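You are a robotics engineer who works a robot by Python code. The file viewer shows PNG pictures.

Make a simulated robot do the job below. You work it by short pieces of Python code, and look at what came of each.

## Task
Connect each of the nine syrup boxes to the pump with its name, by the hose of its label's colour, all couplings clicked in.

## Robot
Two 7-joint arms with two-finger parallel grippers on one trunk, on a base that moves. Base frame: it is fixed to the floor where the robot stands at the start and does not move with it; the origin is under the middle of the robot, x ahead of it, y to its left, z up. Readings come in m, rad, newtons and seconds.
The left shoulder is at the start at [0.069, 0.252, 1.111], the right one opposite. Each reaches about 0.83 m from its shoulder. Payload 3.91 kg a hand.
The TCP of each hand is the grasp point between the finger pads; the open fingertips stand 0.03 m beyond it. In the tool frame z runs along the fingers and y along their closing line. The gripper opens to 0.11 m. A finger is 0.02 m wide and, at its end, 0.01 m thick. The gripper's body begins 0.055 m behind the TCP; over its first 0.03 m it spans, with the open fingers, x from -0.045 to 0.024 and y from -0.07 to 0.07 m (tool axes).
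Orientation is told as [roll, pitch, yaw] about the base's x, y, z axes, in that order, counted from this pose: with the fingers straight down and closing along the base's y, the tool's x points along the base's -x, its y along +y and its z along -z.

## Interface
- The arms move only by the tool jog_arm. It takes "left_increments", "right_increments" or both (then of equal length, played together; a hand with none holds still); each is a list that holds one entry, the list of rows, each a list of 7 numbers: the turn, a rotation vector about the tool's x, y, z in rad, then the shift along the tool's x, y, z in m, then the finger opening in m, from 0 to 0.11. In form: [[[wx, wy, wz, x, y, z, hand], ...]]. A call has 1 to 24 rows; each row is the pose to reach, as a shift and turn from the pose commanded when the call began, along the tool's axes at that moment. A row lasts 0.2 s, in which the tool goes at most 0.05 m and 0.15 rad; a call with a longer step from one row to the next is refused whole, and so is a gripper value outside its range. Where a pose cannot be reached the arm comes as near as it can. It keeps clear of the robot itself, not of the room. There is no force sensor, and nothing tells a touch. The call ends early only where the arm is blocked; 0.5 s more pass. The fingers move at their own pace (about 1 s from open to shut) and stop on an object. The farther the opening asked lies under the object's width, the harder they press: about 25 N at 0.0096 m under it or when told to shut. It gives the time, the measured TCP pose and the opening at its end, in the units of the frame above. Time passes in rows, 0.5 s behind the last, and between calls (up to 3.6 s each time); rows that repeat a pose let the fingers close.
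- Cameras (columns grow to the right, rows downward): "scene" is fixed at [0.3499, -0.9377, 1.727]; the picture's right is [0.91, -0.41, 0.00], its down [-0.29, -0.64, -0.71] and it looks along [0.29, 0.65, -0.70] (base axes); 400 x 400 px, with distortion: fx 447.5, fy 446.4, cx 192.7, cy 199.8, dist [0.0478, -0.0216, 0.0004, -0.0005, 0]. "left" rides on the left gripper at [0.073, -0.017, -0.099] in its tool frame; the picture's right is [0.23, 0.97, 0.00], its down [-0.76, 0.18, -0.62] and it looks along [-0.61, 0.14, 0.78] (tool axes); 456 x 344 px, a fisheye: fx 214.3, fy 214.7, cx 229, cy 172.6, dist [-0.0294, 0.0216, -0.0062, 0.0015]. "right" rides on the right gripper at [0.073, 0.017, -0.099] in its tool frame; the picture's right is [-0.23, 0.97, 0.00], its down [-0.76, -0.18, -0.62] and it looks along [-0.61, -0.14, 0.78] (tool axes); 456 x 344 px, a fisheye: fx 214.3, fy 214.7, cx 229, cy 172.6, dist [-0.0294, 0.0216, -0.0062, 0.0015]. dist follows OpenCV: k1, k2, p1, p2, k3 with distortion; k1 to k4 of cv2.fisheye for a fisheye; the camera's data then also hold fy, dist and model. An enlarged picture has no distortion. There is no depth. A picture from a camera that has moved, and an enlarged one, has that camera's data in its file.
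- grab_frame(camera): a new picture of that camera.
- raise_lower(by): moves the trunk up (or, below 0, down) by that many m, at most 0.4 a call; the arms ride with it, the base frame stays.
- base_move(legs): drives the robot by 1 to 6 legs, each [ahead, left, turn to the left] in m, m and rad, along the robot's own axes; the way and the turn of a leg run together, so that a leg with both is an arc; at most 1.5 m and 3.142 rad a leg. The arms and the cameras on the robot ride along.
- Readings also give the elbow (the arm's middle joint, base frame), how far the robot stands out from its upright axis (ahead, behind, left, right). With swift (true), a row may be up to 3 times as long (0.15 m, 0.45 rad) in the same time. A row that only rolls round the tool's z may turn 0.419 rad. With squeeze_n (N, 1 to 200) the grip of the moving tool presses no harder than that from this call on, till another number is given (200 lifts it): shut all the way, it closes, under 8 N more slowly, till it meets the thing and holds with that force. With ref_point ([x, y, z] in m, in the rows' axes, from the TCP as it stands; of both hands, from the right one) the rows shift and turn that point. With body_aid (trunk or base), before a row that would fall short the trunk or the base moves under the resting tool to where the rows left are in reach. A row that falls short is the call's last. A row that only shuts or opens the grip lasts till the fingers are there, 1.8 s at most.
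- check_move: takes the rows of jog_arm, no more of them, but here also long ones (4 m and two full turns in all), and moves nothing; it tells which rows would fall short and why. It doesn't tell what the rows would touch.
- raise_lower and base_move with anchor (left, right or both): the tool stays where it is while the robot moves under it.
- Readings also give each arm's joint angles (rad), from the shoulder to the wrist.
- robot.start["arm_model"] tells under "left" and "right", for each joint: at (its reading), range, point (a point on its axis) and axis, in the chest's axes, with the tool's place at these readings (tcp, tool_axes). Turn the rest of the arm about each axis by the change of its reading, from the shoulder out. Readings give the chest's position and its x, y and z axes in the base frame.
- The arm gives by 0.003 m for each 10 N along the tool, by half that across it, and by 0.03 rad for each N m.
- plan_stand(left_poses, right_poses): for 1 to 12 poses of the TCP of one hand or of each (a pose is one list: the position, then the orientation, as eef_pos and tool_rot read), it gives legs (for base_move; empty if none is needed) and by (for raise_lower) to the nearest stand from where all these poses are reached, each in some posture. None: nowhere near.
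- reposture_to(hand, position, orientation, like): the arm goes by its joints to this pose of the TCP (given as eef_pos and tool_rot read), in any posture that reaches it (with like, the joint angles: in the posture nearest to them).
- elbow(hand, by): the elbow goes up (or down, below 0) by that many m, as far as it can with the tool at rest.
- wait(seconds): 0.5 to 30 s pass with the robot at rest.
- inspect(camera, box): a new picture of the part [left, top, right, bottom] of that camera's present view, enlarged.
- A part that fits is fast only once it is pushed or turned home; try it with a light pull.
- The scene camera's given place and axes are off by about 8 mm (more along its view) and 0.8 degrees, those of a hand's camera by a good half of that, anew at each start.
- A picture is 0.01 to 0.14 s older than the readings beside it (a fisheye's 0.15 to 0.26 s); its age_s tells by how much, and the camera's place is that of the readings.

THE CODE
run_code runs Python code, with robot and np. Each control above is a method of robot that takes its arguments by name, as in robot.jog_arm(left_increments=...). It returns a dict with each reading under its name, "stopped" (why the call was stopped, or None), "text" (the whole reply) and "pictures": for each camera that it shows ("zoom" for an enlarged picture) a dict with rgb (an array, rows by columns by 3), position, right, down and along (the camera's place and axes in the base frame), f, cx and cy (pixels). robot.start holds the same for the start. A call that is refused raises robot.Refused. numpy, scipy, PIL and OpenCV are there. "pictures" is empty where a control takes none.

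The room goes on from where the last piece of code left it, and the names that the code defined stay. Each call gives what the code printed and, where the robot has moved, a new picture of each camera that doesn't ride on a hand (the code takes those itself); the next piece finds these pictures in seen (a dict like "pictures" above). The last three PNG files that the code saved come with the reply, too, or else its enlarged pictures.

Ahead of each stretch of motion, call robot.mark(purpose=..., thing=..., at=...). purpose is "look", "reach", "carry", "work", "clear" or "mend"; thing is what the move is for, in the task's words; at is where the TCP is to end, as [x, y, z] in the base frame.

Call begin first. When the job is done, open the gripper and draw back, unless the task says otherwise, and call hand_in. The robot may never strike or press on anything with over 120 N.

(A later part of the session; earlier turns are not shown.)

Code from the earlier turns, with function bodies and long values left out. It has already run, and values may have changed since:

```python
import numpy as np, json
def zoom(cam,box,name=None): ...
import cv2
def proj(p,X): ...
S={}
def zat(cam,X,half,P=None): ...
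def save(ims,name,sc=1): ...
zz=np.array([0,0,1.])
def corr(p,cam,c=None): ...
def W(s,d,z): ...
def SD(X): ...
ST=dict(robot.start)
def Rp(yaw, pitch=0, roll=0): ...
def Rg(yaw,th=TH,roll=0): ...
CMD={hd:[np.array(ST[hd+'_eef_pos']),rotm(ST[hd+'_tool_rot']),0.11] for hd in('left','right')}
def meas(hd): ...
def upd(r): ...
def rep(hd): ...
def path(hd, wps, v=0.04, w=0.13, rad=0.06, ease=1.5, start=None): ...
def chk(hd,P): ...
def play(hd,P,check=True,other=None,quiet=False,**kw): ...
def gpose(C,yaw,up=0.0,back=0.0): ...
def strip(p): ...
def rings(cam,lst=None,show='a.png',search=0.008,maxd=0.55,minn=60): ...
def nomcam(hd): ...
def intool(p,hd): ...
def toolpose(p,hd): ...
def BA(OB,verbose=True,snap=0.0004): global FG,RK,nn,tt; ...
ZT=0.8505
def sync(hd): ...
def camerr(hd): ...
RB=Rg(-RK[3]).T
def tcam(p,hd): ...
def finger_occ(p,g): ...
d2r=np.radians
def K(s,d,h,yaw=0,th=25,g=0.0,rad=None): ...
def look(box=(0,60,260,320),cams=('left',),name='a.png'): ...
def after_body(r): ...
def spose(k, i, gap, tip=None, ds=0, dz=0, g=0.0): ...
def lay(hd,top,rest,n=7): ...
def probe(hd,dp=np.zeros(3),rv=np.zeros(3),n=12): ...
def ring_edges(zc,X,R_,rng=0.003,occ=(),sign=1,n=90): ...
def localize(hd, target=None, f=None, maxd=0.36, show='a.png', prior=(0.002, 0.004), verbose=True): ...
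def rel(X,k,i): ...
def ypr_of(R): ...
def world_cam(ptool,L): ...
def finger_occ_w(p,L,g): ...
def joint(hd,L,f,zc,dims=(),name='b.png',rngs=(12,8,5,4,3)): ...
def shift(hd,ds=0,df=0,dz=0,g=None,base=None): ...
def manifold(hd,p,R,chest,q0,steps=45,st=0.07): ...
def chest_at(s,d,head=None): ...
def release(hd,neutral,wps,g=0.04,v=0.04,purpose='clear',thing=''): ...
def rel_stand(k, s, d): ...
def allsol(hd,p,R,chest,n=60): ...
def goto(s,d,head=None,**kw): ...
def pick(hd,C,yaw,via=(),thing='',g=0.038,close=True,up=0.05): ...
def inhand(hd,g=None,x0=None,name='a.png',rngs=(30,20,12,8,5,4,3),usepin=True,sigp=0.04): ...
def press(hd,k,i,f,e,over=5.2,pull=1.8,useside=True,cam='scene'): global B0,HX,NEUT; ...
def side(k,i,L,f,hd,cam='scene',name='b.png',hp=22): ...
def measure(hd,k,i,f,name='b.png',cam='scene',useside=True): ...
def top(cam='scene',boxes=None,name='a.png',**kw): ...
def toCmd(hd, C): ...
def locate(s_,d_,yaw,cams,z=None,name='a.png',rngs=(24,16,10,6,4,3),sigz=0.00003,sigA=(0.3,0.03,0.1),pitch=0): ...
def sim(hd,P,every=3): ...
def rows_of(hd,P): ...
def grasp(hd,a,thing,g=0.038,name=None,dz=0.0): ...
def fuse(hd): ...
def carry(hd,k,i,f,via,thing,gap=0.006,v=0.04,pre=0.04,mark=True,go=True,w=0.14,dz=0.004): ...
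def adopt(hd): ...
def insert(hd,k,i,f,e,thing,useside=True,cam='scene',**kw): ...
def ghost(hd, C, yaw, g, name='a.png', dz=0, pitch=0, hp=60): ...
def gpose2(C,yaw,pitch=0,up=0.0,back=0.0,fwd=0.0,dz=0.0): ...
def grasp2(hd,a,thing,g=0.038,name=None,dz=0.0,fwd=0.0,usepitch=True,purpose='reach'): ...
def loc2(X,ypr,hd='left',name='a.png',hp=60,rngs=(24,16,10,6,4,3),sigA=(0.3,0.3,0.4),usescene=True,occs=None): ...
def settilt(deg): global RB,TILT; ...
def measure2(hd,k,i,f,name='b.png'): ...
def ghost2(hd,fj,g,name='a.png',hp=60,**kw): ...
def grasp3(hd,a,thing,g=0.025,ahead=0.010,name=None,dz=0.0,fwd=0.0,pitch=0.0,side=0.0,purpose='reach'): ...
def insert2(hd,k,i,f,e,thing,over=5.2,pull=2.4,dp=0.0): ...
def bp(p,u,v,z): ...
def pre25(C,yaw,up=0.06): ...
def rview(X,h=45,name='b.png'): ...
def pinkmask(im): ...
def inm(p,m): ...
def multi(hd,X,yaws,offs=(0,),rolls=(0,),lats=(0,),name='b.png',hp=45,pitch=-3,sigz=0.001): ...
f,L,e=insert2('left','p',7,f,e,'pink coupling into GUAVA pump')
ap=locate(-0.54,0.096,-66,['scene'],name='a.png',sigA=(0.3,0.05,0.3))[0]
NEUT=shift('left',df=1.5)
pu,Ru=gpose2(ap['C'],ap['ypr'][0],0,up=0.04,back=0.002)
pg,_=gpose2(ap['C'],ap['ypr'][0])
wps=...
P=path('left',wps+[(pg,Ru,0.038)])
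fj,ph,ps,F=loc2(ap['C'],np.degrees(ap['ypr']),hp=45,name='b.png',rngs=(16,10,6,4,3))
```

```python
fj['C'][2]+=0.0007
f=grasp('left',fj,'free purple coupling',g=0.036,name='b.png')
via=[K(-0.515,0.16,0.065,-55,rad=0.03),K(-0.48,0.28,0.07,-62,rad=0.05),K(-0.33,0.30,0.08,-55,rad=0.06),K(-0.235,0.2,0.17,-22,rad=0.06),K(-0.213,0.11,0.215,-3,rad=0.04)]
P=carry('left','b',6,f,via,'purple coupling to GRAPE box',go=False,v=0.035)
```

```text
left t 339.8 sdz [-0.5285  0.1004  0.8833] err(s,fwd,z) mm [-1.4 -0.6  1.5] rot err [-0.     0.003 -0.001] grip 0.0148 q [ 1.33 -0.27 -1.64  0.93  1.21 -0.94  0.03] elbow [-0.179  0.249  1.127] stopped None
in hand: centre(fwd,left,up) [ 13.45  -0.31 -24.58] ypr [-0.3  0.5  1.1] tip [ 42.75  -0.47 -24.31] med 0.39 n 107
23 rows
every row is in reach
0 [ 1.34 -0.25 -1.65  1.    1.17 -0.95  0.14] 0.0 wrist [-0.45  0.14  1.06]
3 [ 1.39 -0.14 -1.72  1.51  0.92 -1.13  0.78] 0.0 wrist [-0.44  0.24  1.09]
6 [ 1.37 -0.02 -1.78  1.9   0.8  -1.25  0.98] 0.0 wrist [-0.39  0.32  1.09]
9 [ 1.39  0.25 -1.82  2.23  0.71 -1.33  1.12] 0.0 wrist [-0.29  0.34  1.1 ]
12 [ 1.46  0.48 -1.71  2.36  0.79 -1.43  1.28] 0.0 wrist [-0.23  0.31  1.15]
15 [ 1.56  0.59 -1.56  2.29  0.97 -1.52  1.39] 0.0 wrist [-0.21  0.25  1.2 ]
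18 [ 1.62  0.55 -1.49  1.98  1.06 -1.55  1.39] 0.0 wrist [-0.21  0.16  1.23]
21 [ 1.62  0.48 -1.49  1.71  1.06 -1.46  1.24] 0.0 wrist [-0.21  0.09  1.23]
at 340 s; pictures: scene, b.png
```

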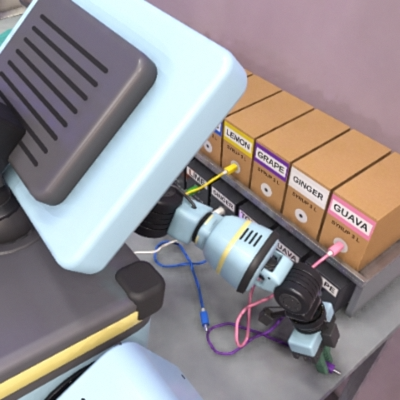

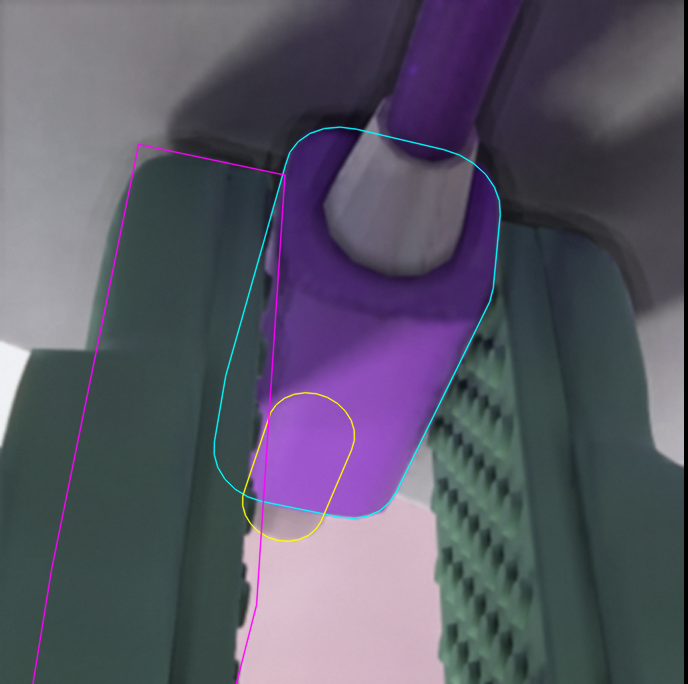

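```python
r=carry('left','b',6,f,via,'purple coupling to GRAPE box',v=0.035)
if r is not None and ST['left_grip_width']>0.013: f,L,e=measure('left','b',6,f,useside=False)
z1=rview(W(-0.3,0.15,ZT+0.05),55)
save([cv2.resize(zoom('scene',[130,150,360,380])['rgb'],(800,800),interpolation=cv2.INTER_CUBIC),cv2.resize(z1['rgb'][::-1,::-1],(800,800),interpolation=cv2.INTER_CUBIC)],'a.png')
```

```text
23 rows
left t 344.7 sdz [-0.2122  0.013   1.0558] err(s,fwd,z) mm [-0.9  1.   1.9] rot err [ 0.005  0.    -0.001] grip 0.0148 q [ 1.63  0.48 -1.49  1.7   1.06 -1.47  1.24] elbow [0.066 0.228 1.219] stopped None
cam-derived err (s,fwd,z) [-0.17 -0.46  2.46] [0.0033 0.003  0.0003]
in hand: centre(fwd,left,up) [ 13.74  -0.12 -24.88] ypr [-0.5  0.9  0.8] tip [ 43.03  -0.39 -24.41] med 0.51 n 109
hand-only tip rel [ 0.52 -6.75  1.02] depth_eq -4.8 tool ypr [ 0.02 -0.03  0.28] ex [ 0.7 -1.5  0.2 -1.8  0.1  0.5] [('p', 4, 65), ('p', 5, 70), ('p', 6, 67), ('p', 7, 67), ('p', 8, 59), ('b', 4, 90), ('b', 5, 71), ('b', 6, 19), ('b', 6, 10), ('b', 7, 90), ('b', 8, 70)]
TIP REL [ 0.52 -6.75  1.02]
at 345 s; pictures: scene, b.png, a.png
```

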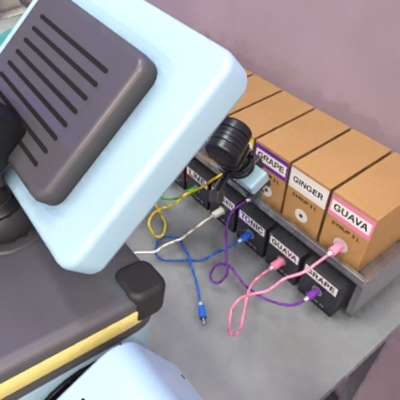

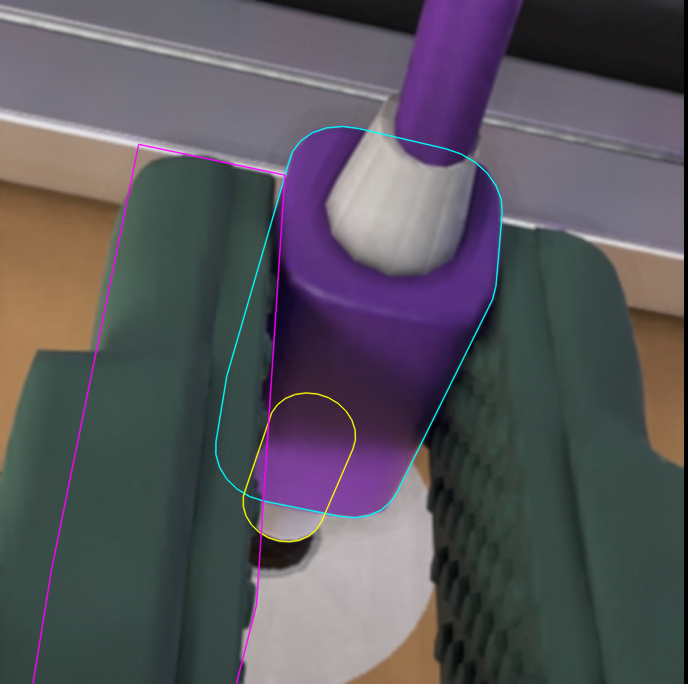

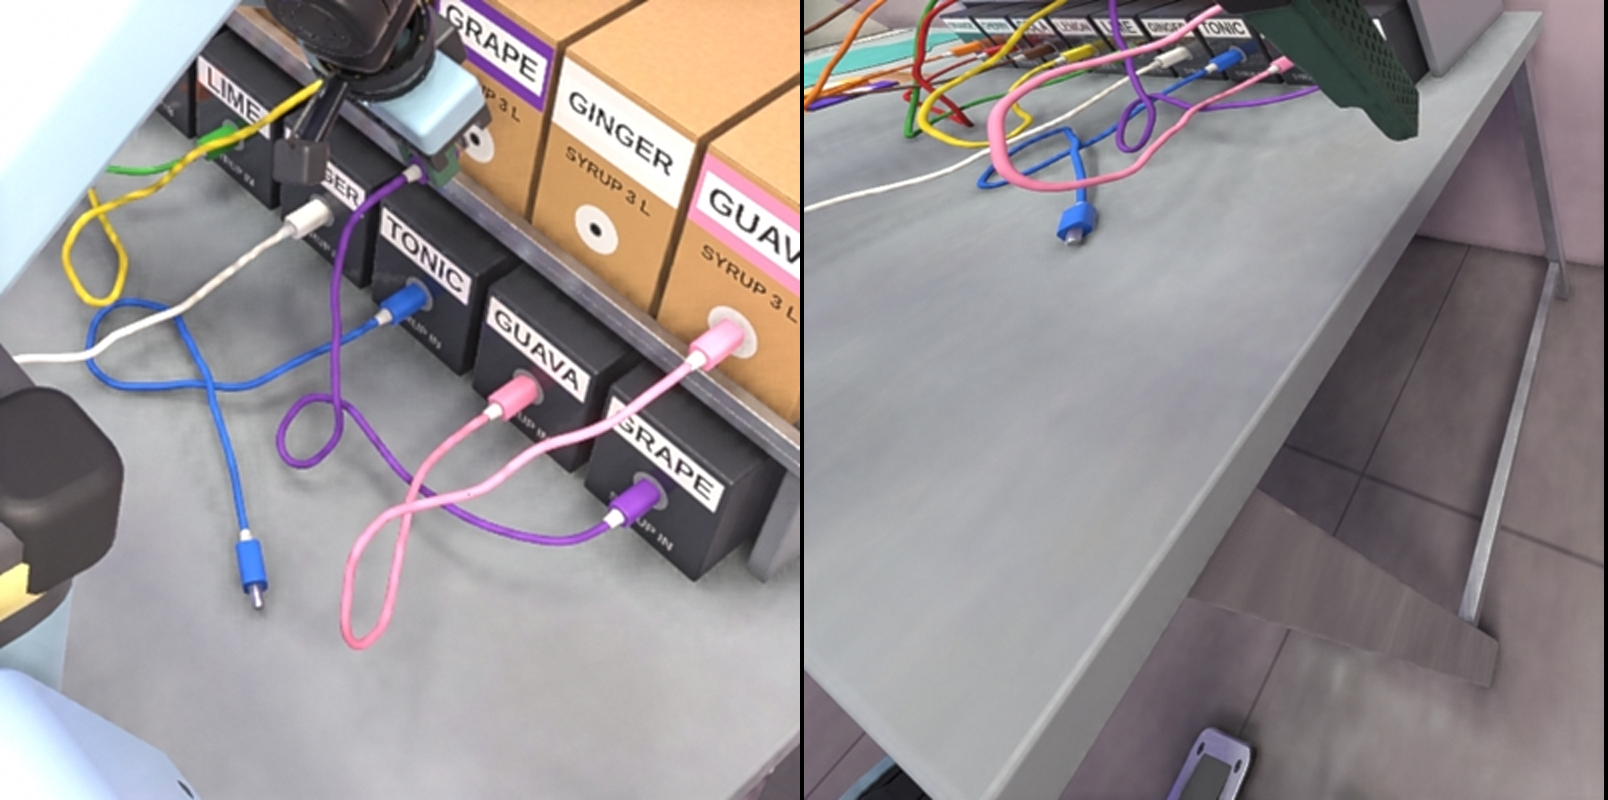

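```python
f,L,e=insert2('left','b',6,f,e,'purple coupling into GRAPE box')
top(name='a.png')
S['scene']=robot.grab_frame(camera='scene')['pictures']['scene']
abl=locate(-0.30,0.222,-118,['scene'],name='c.png',sigA=(0.3,0.05,0.3))[0]
```

```text
in hand: centre(fwd,left,up) [ 12.96  -0.3  -24.3 ] ypr [-0.5  0.   1.9] tip [ 42.26  -0.54 -24.3 ] med 0.59 n 106
hand-only tip rel [-0.02  4.17 -0.29] depth_eq 3.6 tool ypr [ 0.03 -0.14  0.33] ex [ 1.8 -0.6 -1.5 -0.9 -1.7 -0.6] [('p', 5, 70), ('p', 6, 67), ('p', 7, 65), ('p', 8, 57), ('b', 4, 90), ('b', 5, 72), ('b', 6, 15), ('b', 7, 90), ('b', 8, 73)]
TIP REL [-0.02  4.17 -0.29]
left t 348.1 sdz [-0.2125 -0.007   1.0545] err(s,fwd,z) mm [-0.7  1.3  1.2] rot err [ 0.005  0.    -0.001] grip 0.0148 q [ 1.63  0.44 -1.5   1.61  1.07 -1.43  1.18] elbow [0.06  0.225 1.22 ] stopped None
in hand: centre(fwd,left,up) [ 13.64  -0.13 -24.85] ypr [-0.3  1.4  0.4] tip [ 42.93  -0.31 -24.14] med 0.34 n 108
hand-only tip rel [ 0.06 15.58 -0.12] depth_eq 15.3 tool ypr [ 0.03 -0.24  0.3 ] ex [ 1.4  1.4 -0.7  5.1  0.8  0.5] [('p', 5, 70), ('p', 6, 66), ('p', 7, 65), ('b', 4, 90), ('b', 5, 72), ('b', 6, 12), ('b', 7, 90), ('b', 8, 74)]
TIP REL [ 0.06 15.58 -0.12]
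PULL: hand advanced 10.8, commanded 6.8 -> held back by 4.0 mm
scene plug [-0.2901  0.2163  0.8585] ypr [-120.    -1.5    4.8] med 0.17 n 106
at 348 s; pictures: scene, b.png, a.png, c.png
```

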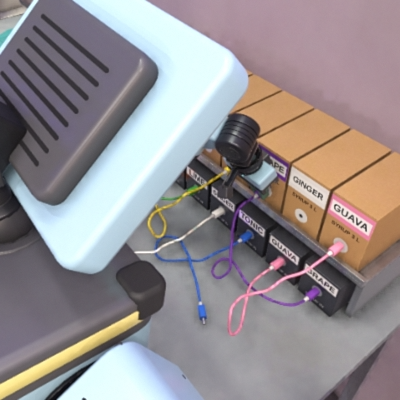

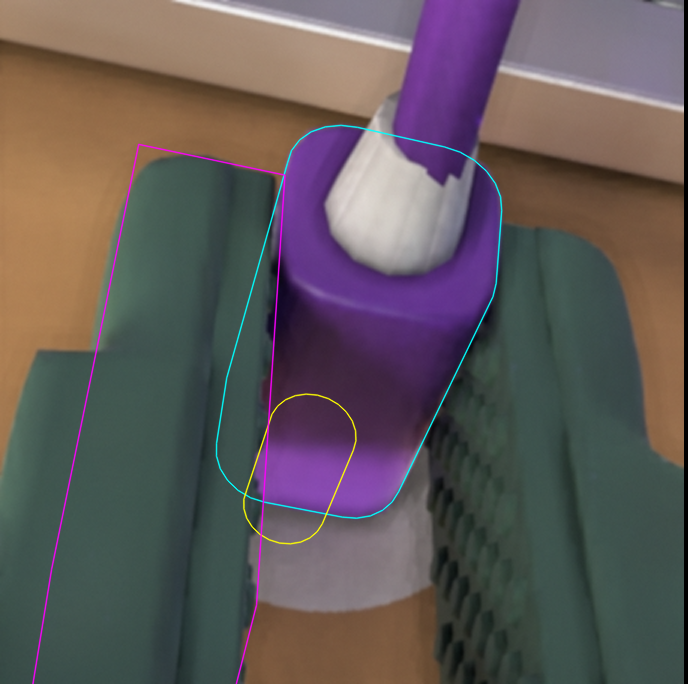

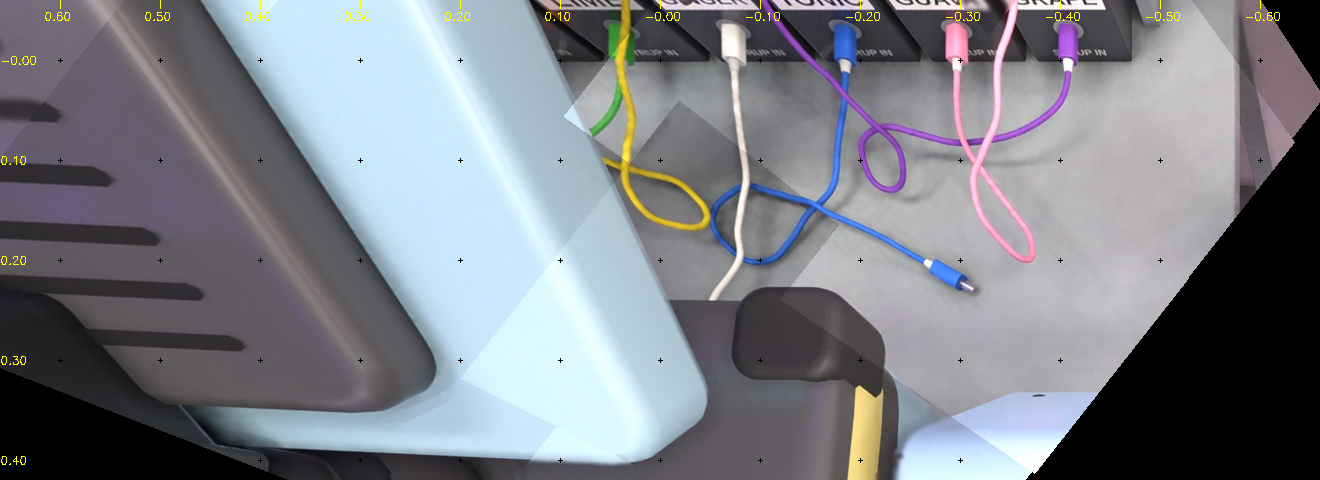

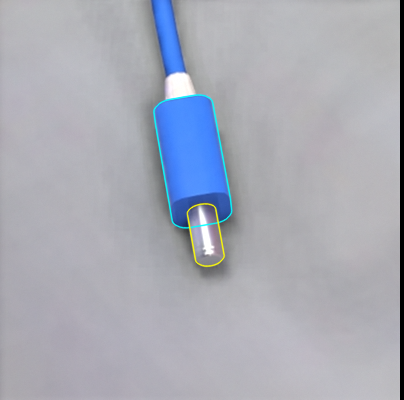

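```python
adopt('left');NEUT=shift('left',df=2.5)
pu,Ru=gpose(abl['C'],abl['ypr'][0],up=0.055,back=0.005)
wps=[K(-0.22,0.09,0.255,-20,g=0.038,rad=0.05),K(-0.26,0.195,0.22,-85,g=0.038,rad=0.06),(pu+0.03*zz,Ru,0.038,0.03),(pu,Ru,0.038)]
r=release('left',NEUT,wps,g=0.038,purpose='reach',thing='free blue coupling')
s_,d_,_=SD(abl['C'])
a=locate(s_,d_,np.degrees(abl['ypr'][0]),['left'],name='b.png',sigA=(0.3,0.05,0.3),rngs=(16,10,6,4,3))[0]
look((130,180,330,380),cams=('left',),name='a.png')
```

```text
ring-localized, shift [0.6 1.  0.2]
left t 353.0 sdz [-0.2763  0.2084  0.9385] err(s,fwd,z) mm [-1.3 -0.9  0.7] rot err [0.001 0.005 0.   ] grip 0.038 q [ 1.39  0.55 -1.59  1.91  1.53 -1.17 -0.79] elbow [0.088 0.253 1.149] stopped None
left plug [-0.2898  0.2135  0.8585] ypr [-119.7   -2.1    6.7] med 0.20 n 122
at 353 s; pictures: scene, b.png, a.png
```

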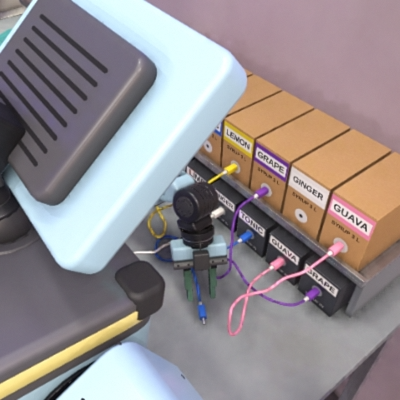

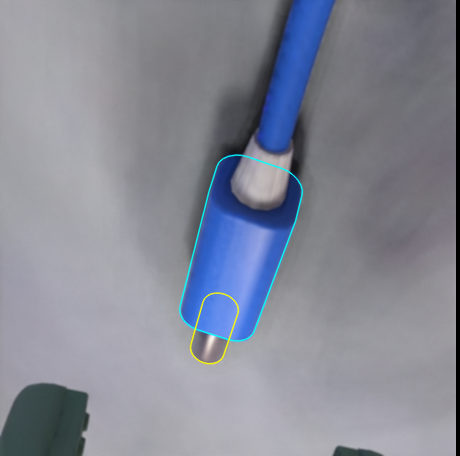

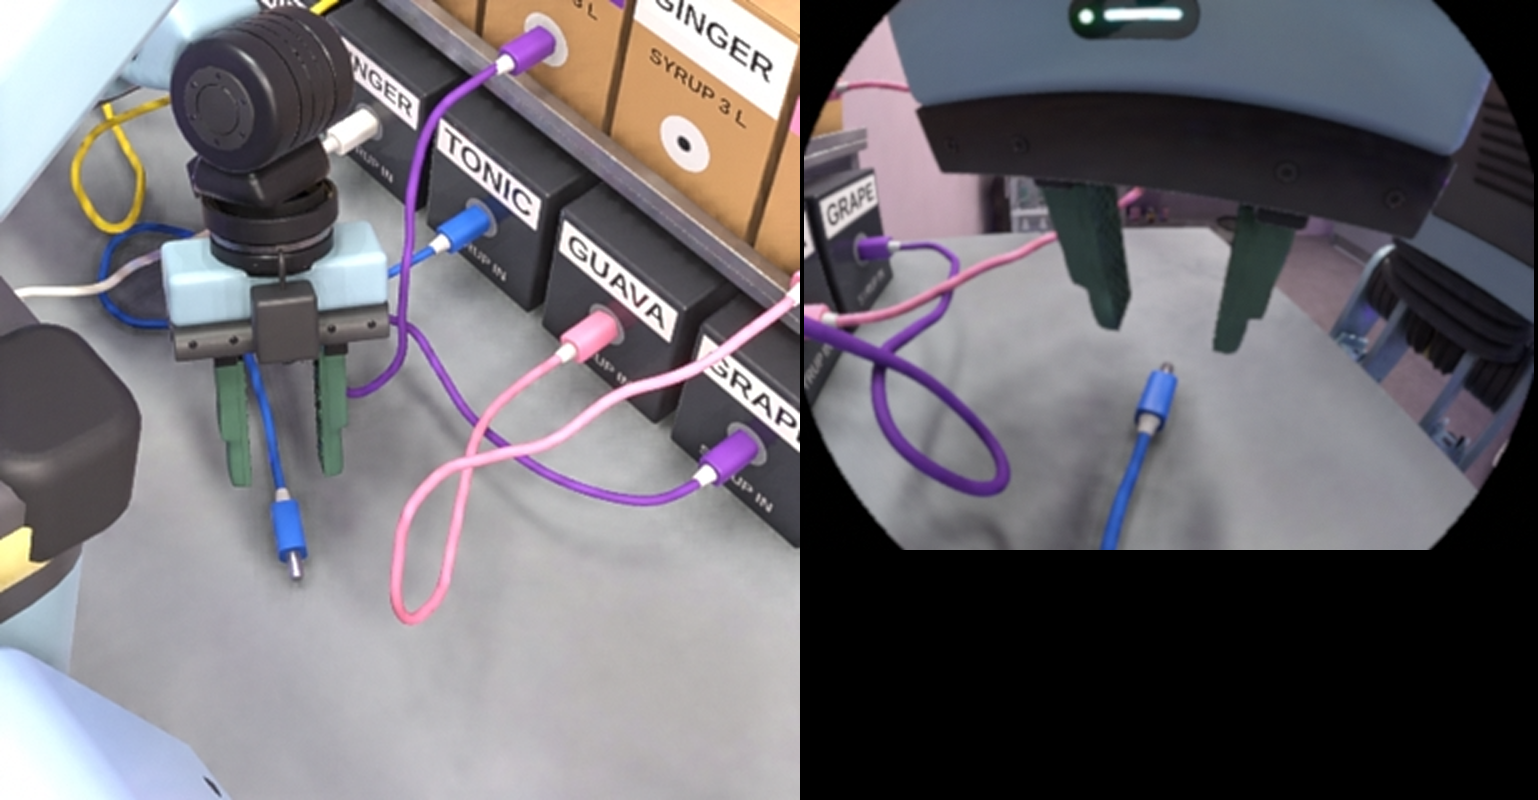

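```python
f=grasp('left',a,'free blue coupling',g=0.036,name='c.png')
ok=0.0138<ST['left_grip_width']<0.0165 and f['med']<0.7 and (RB.T@f['C'])[2]>-0.0268
if ok:
    via=[K(-0.29,0.235,0.13,-105,rad=0.04),K(-0.285,0.235,0.29,-62,rad=0.06),K(-0.13,0.185,0.27,-25,rad=0.07),K(-0.005,0.11,0.225,-2,rad=0.04)]
    r=carry('left','b',4,f,via,'blue coupling to TONIC box',v=0.036)
    if r is not None and ST['left_grip_width']>0.013: f,L,e=measure('left','b',4,f,useside=False)
z1=rview(W(-0.2,0.2,ZT+0.05),55)
save([cv2.resize(zoom('scene',[110,140,340,370])['rgb'],(800,800),interpolation=cv2.INTER_CUBIC),cv2.resize(z1['rgb'][::-1,::-1],(800,800),interpolation=cv2.INTER_CUBIC)],'a.png')
```

```text
left t 354.5 sdz [-0.2793  0.2092  0.8825] err(s,fwd,z) mm [-0.3 -1.9 -0.3] rot err [0.002 0.004 0.006] grip 0.0153 q [ 1.31  0.52 -1.65  1.82  1.46 -1.08 -0.84] elbow [0.078 0.259 1.124] stopped None
in hand: centre(fwd,left,up) [ 13.45  -0.12 -23.88] ypr [ 0.2 -1.   6.2] tip [ 42.74  -0.03 -24.41] med 0.26 n 108
23 rows
left t 359.3 sdz [0.0011 0.0146 1.0553] err(s,fwd,z) mm [ 1.1 -0.7  1.3] rot err [ 0.003  0.003 -0.   ] grip 0.0146 q [ 1.55  0.99 -1.4   1.8   1.15 -1.32  0.84] elbow [0.202 0.329 1.215] stopped None
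cam-derived err (s,fwd,z) [ 1.52 -1.05 -0.62] [ 0.0032  0.0018 -0.0012]
in hand: centre(fwd,left,up) [ 14.31  -0.38 -24.8 ] ypr [0.5 1.6 3.9] tip [ 43.6   -0.13 -23.95] med 0.78 n 108
hand-only tip rel [ 2.18 -6.56 -0.02] depth_eq -6.6 tool ypr [-0.09  0.02  0.17] ex [ 0.9 -0.1 -0.3 -1.2 -0.8 -0.6] [('p', 2, 66), ('p', 3, 66), ('p', 4, 47), ('p', 5, 69), ('p', 6, 58), ('b', 2, 73), ('b', 3, 72), ('b', 4, 24), ('b', 5, 71), ('b', 6, 73)]
TIP REL [ 2.18 -6.56 -0.02]
at 360 s; pictures: scene, c.png, b.png, a.png
```

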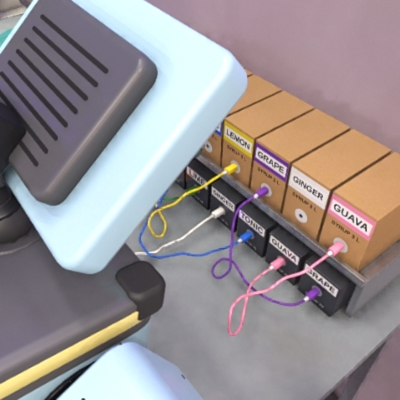

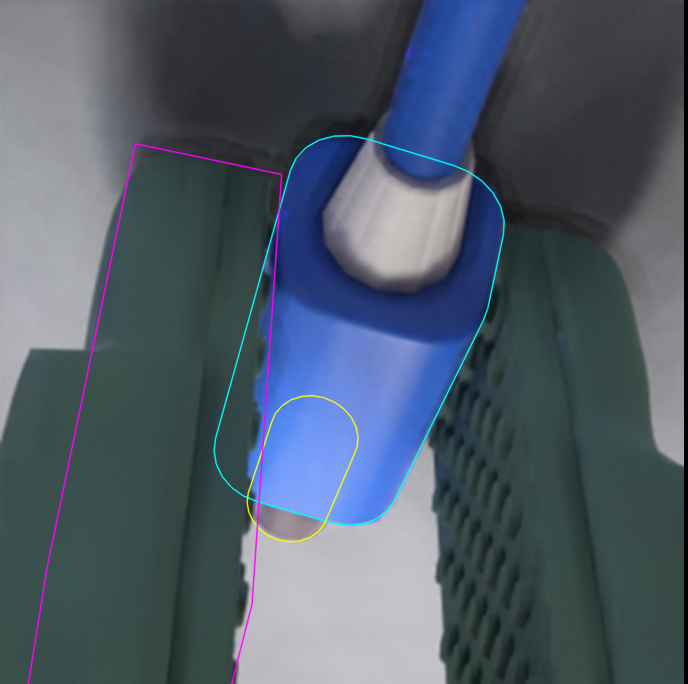

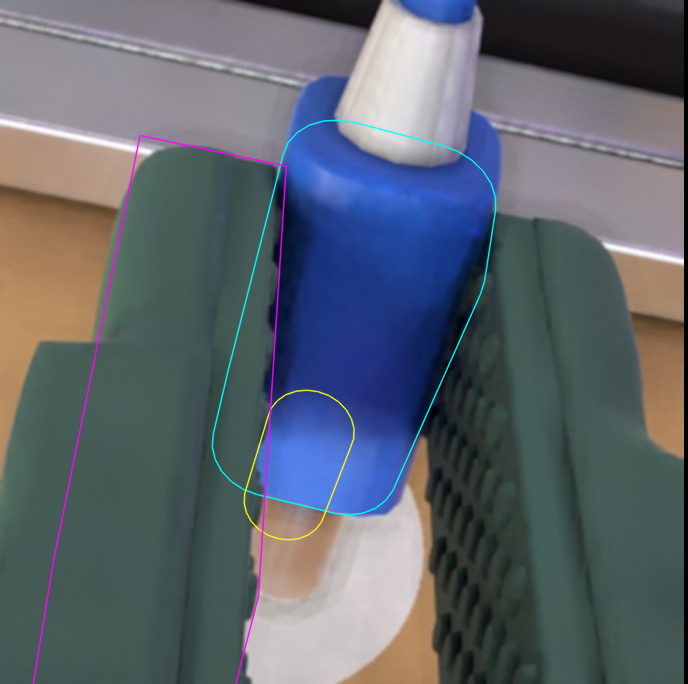

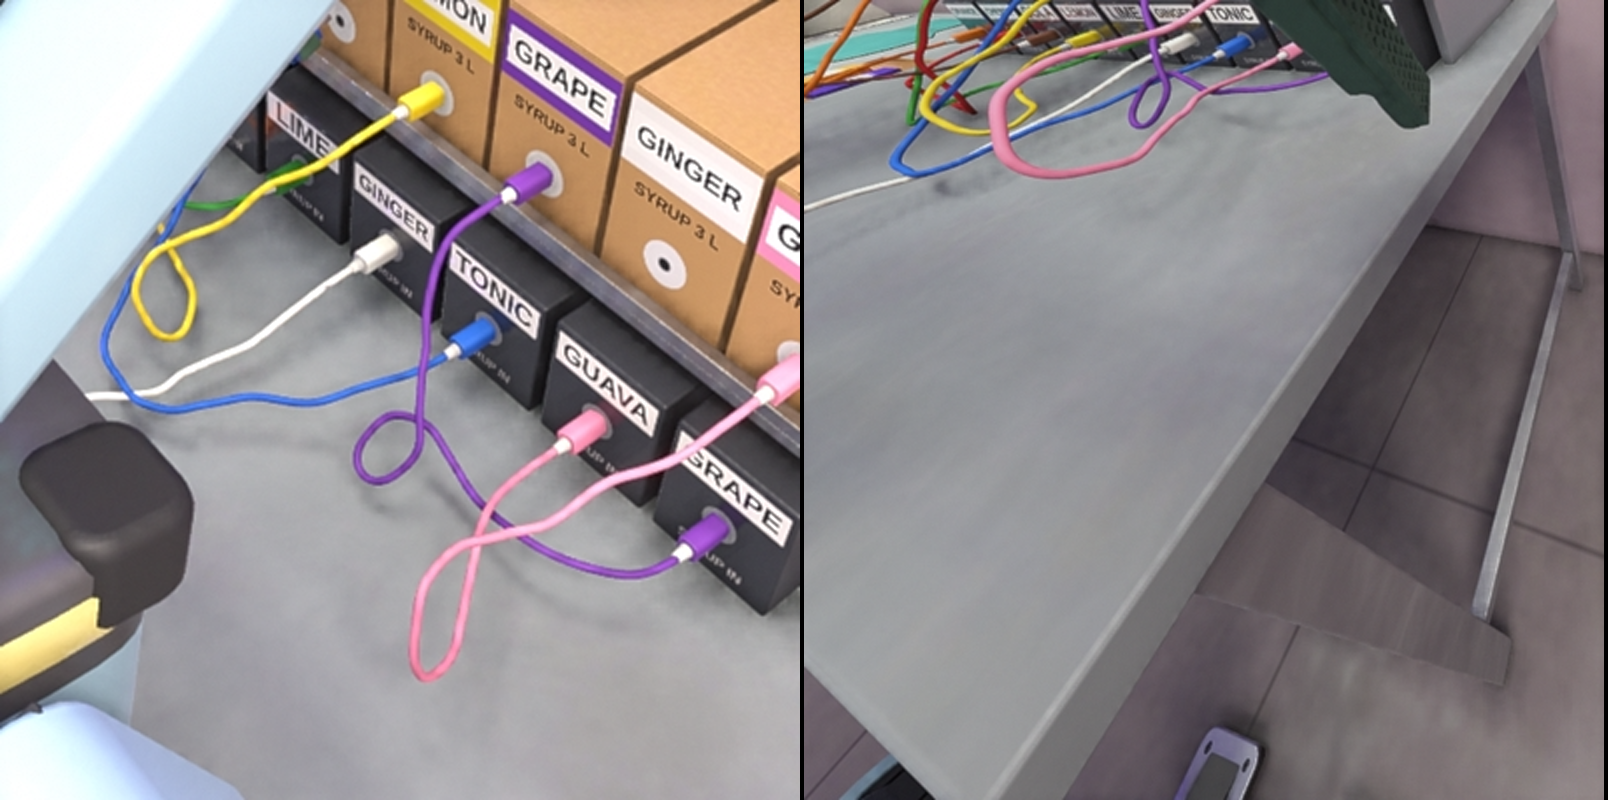

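```python
S['left']=robot.grab_frame(camera='left')['pictures']['left']
fs=[]
for pt in (14,20,26):
    ff=inhand('left',x0=dict(C=RB@np.array([0.012,0,-0.026]),ypr=[0,d2r(pt),0]),name=None,rngs=(20,12,8,5,4,3),sigp=0.3);fs.append(ff)
ff=min(fs,key=lambda x:x['med']);save([ff['im']],'a.png')
L=localize('left',('b',4),ff,verbose=False);print(rel(L['p']+L['R']@ff['tip'],'b',4))
```

```text
in hand: centre(fwd,left,up) [ 13.85  -0.   -27.11] ypr [-0.3 23.8  5.4] tip [ 40.67  -0.17 -15.31] med 0.52 n 135
in hand: centre(fwd,left,up) [ 13.83   0.   -27.1 ] ypr [-0.3 23.7  5.6] tip [ 40.67  -0.15 -15.34] med 0.50 n 134
in hand: centre(fwd,left,up) [ 13.84  -0.   -27.11] ypr [-0.3 23.7  5.4] tip [ 40.66  -0.16 -15.31] med 0.51 n 135
[ 2.13 -9.5   8.6 ]
at 360 s; pictures: a.png
```

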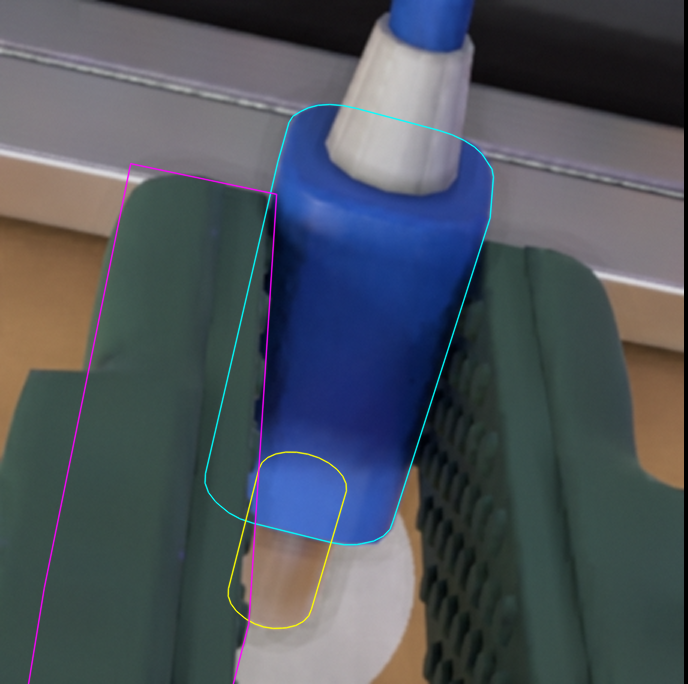

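```python
adopt('left')
yw=78;Rn=Rg(d2r(yw),d2r(2.0));Cn=W(0.125,0.272,ZT+0.0092);pe=Cn-Rn@ff['C']
pg,Rq=gpose(W(0.125,0.272,ZT+0.008),d2r(yw))
P=path('left',[K(0.01,0.12,0.205,8,22,rad=0.05),K(0.09,0.245,0.14,60,8,rad=0.05),(pe+0.02*zz,Rn,0.0,0.015),(pe,Rn,0.0)],v=0.035,ease=2)+[(pe,Rn,0.0),(pe,Rn,0.03)]
P+=path('left',[(pg+0.008*zz,Rq,0.03)],start=P[-1],w=0.14,ease=1.0)
print(len(P),SD(pe))
robot.mark(purpose='mend',thing='blue coupling, tipped in the fingers: lay it down to grip anew',at=list(map(float,pe)))
r=play('left',P)
a=multi('left',W(0.125,0.272,ZT+0.008),[70,78,86],offs=(-0.008,0,0.008),rolls=(0,),lats=(-0.004,0.004),pitch=0,hp=55)
look((110,140,340,370),cams=('left',),name='a.png')
```

```text
ring-localized, shift [-1.2  1.2 -0.7]
21 [0.1229 0.2724 0.8901]
left t 364.3 sdz [0.1098 0.2764 0.8944] err(s,fwd,z) mm [-3.  -1.8  3.6] rot err [0.006 0.005 0.004] grip 0.0296 q [ 1.16  1.35 -1.66  2.29  0.74 -1.52  2.47] elbow [0.259 0.456 1.197] stopped None
50.8 [0.1124 0.2707 0.8584] [97.6  0.3 -1.8] med 0.18
45.4 [0.1149 0.2708 0.8577] [95.9 -4.9 -1.1] med 0.24
30.1 [0.1304 0.2672 0.8586] [66.7  0.4 -5.5] med 0.29
at 364 s; pictures: scene, b.png, a.png
```

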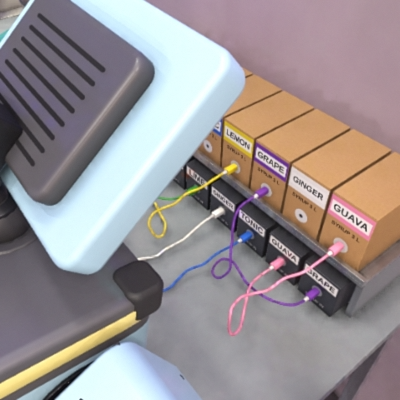

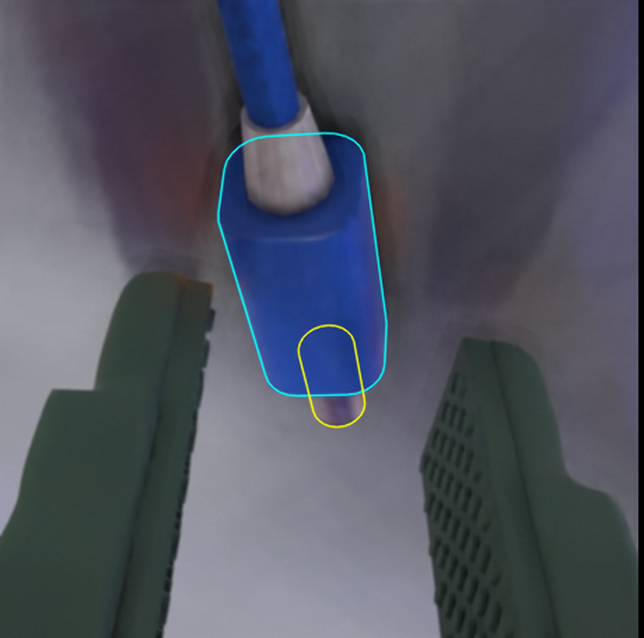

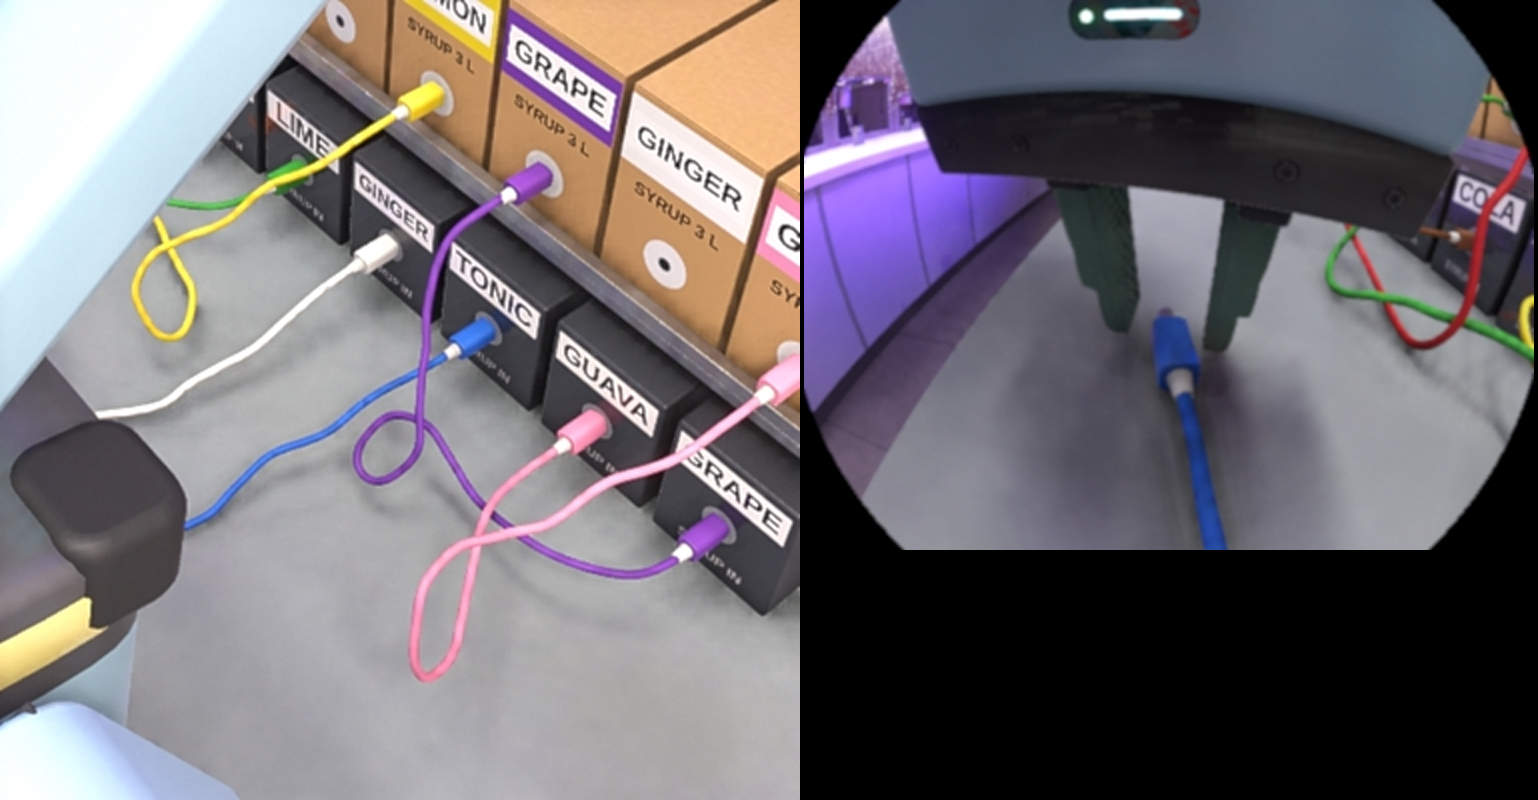

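```python
adopt('left');pg,Rq=gpose(a['C'],a['ypr'][0])
P=path('left',[(pg+0.008*zz,Rq,0.034,0.004),(pg,Rq,0.034)],v=0.012,ease=1.0)
robot.mark(purpose='reach',thing='free blue coupling',at=list(map(float,pg)))
r=play('left',P)
a2=multi('left',a['C'],[94,101],offs=(-0.003,0.003),rolls=(0,),lats=(-0.002,0.002),pitch=0,hp=50)
F=fuse('left');v_=((a2['C']-F['p'])@Rp(a['ypr'][0])*1e3).round(1);print(v_)
```

```text
left t 365.7 sdz [0.0986 0.2682 0.884 ] err(s,fwd,z) mm [-1.4  0.8  1.3] rot err [0.002 0.002 0.001] grip 0.0348 q [ 1.13  1.25 -1.59  2.18  0.88 -1.62  2.76] elbow [0.245 0.427 1.177] stopped None
no rings
69.2 [0.1128 0.2709 0.8569] [97.8 -0.8  0. ] med 0.23
68.8 [0.1117 0.2707 0.8573] [97.7 -0.1  1. ] med 0.19
68.8 [0.1117 0.2707 0.8573] [97.7 -0.1  1. ] med 0.19
[ 13.4   0.1 -26. ]
at 366 s; pictures: scene, b.png
```

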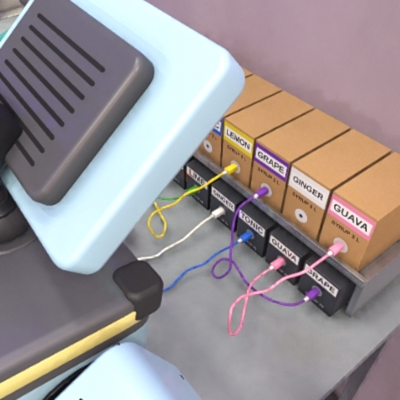

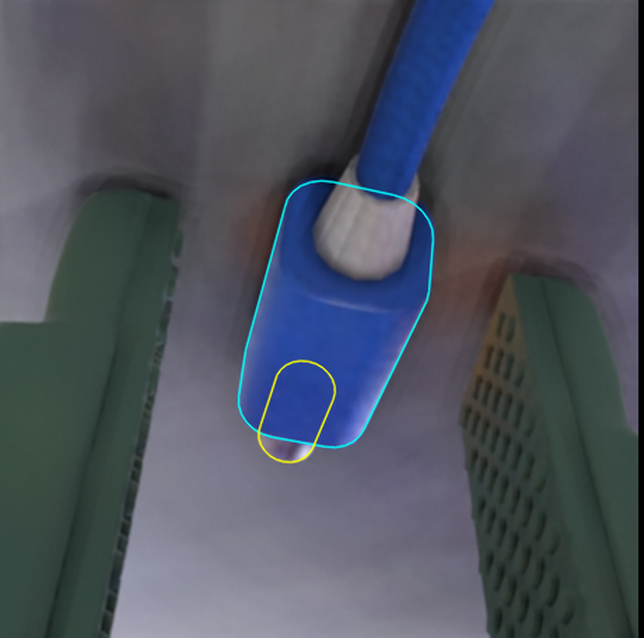

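```python
p0,Rq,_=CMD['left'];p1=p0-0.0012*zz
r=play('left',[(p1,Rq,0.034),(p1,Rq,0.0)],check=False)
S['left']=robot.grab_frame(camera='left')['pictures']['left'];f=inhand('left',name='c.png')
ok=0.0138<ST['left_grip_width']<0.0165 and f['med']<0.7 and (RB.T@f['C'])[2]>-0.0268
if ok:
    via=[K(0.08,0.25,0.12,72,rad=0.05),K(0.02,0.15,0.22,18,rad=0.06)]
    r=carry('left','b',4,f,via,'blue coupling to TONIC box',v=0.034)
    if r is not None and ST['left_grip_width']>0.013: f,L,e=measure('left','b',4,f,useside=False)
look((110,140,340,370),cams=('left',),name='a.png')
```

```text
left t 366.4 sdz [0.0992 0.2699 0.8825] err(s,fwd,z) mm [-0.8 -0.9  1. ] rot err [ 0.002  0.002 -0.   ] grip 0.0148 q [ 1.13  1.25 -1.59  2.18  0.88 -1.62  2.76] elbow [0.249 0.426 1.178] stopped None
in hand: centre(fwd,left,up) [ 12.93  -0.18 -24.03] ypr [ 0.2 -0.1  0.8] tip [ 42.23  -0.09 -24.07] med 0.40 n 107
17 rows
left t 369.9 sdz [-0.0005  0.0137  1.0543] err(s,fwd,z) mm [-0.5 -0.3  0.7] rot err [0.002 0.001 0.003] grip 0.0148 q [ 1.57  0.98 -1.43  1.79  1.16 -1.3   0.85] elbow [0.2   0.327 1.222] stopped None
cam-derived err (s,fwd,z) [-0.15  0.58 -0.44] [0.0003 0.0002 0.0041]
in hand: centre(fwd,left,up) [ 13.35  -0.1  -24.37] ypr [0.3 0.2 0.5] tip [ 42.65   0.06 -24.27] med 0.33 n 108
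hand-only tip rel [ -0.07 -10.51  -1.17] depth_eq -12.8 tool ypr [ 0.06 -0.1   0.02] ex [ 1.4 -2.5 -4.6  1.9 -2.4  1.7] [('p', 2, 64), ('p', 3, 66), ('p', 4, 46), ('p', 5, 67), ('p', 6, 58), ('b', 2, 73), ('b', 3, 72), ('b', 4, 21), ('b', 4, 15), ('b', 5, 71), ('b', 6, 72)]
TIP REL [ -0.07 -10.51  -1.17]
at 370 s; pictures: scene, c.png, b.png, a.png
```

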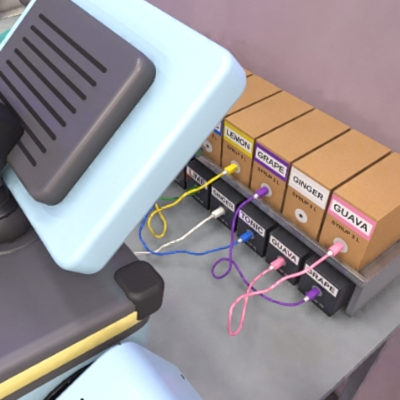

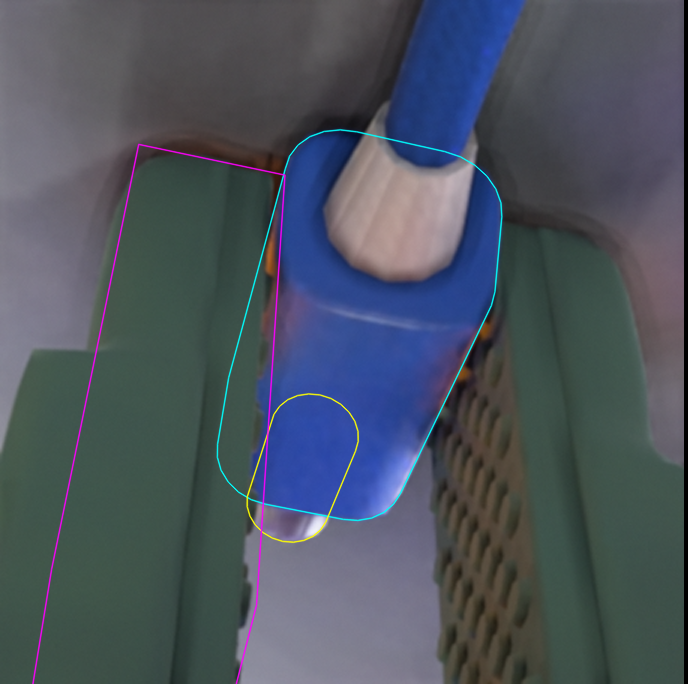

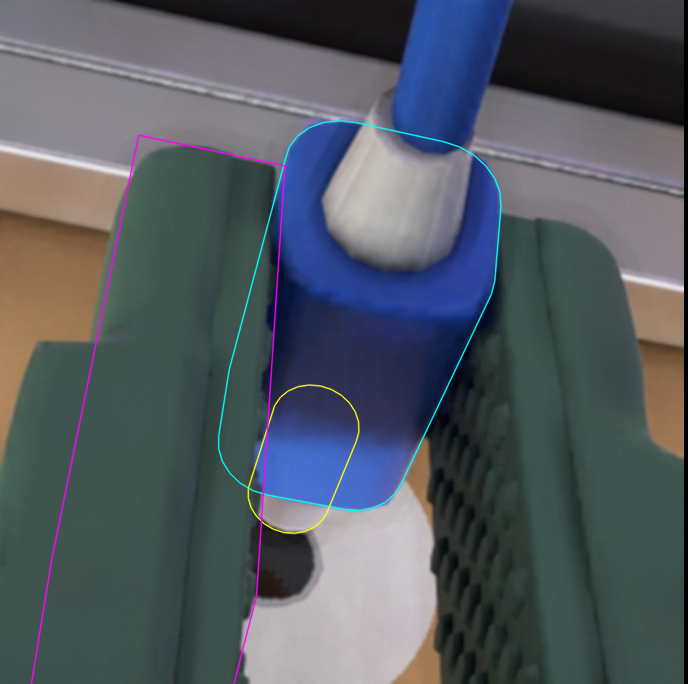

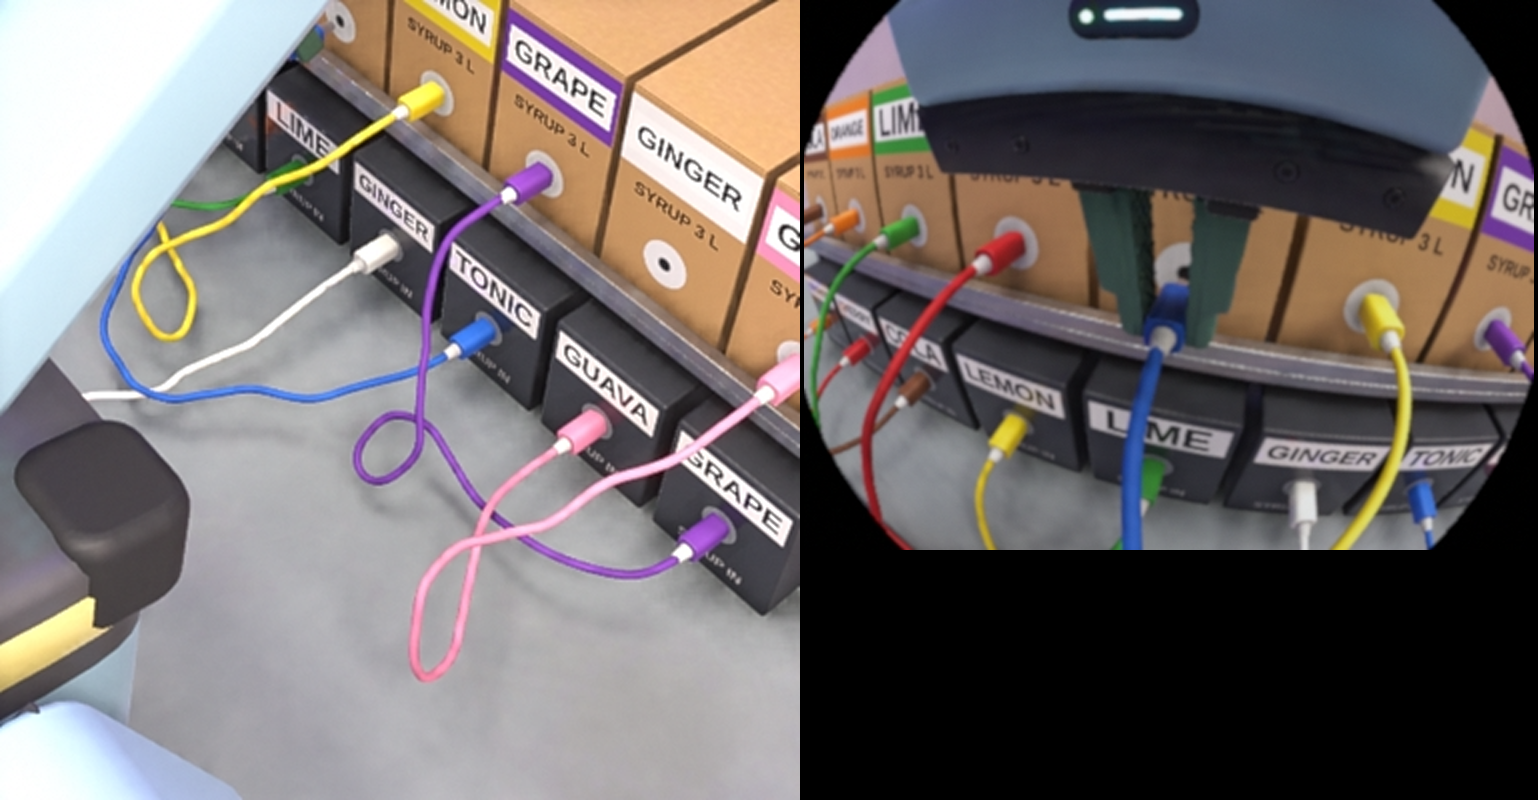

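```python
f,L,e=insert2('left','b',4,f,e,'blue coupling into TONIC box')
S['right']=robot.grab_frame(camera='right')['pictures']['right']
cr=corr(S['right'],'right');print(proj(cr,W(-0.08,0.37,ZT)),proj(cr,W(-0.08,0.37,ZT-0.15)),proj(cr,W(-0.1,0.25,ZT)))
z1=zat('right',W(-0.08,0.33,ZT),40,P=cr)
save([z1['rgb'][::-1,::-1],cv2.resize(S['right']['rgb'][::-1,::-1],None,fx=1.6,fy=1.6)],'a.png')
```

```text
in hand: centre(fwd,left,up) [ 13.43  -0.14 -24.4 ] ypr [-0.   0.8  0.2] tip [ 42.72  -0.14 -23.98] med 0.28 n 108
hand-only tip rel [-0.17  7.82 -0.02] depth_eq 7.8 tool ypr [ 0.12 -0.13  0.04] ex [ 1.7 -1.3 -2.2 -2.8 -0.8  0.1] [('p', 3, 67), ('p', 4, 43), ('p', 5, 68), ('b', 2, 73), ('b', 3, 72), ('b', 4, 14), ('b', 5, 71), ('b', 6, 72)]
TIP REL [-0.17  7.82 -0.02]
left t 373.1 sdz [-0.0008 -0.0082  1.054 ] err(s,fwd,z) mm [-0.9 -0.1 -1. ] rot err [0.    0.002 0.005] grip 0.0148 q [ 1.57  0.92 -1.42  1.7   1.17 -1.3   0.8 ] elbow [0.19  0.313 1.22 ] stopped None
in hand: centre(fwd,left,up) [ 13.51  -0.06 -24.56] ypr [-0.   1.1  0.2] tip [ 42.8   -0.09 -23.99] med 0.29 n 110
hand-only tip rel [ 0.04 15.72 -0.08] depth_eq 15.6 tool ypr [ 0.16 -0.24  0.08] ex [ 1.6 -0.8  0.3 -0.2 -1.8 -0.4] [('p', 3, 67), ('p', 4, 43), ('p', 5, 67), ('b', 2, 73), ('b', 3, 72), ('b', 5, 71), ('b', 6, 72)]
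TIP REL [ 0.04 15.72 -0.08]
PULL: hand advanced 7.9, commanded 5.2 -> held back by 2.7 mm
[480.2714  83.4293] [448.5055  47.9477] [452.3228 107.5551]
at 373 s; pictures: scene, b.png, a.png
```

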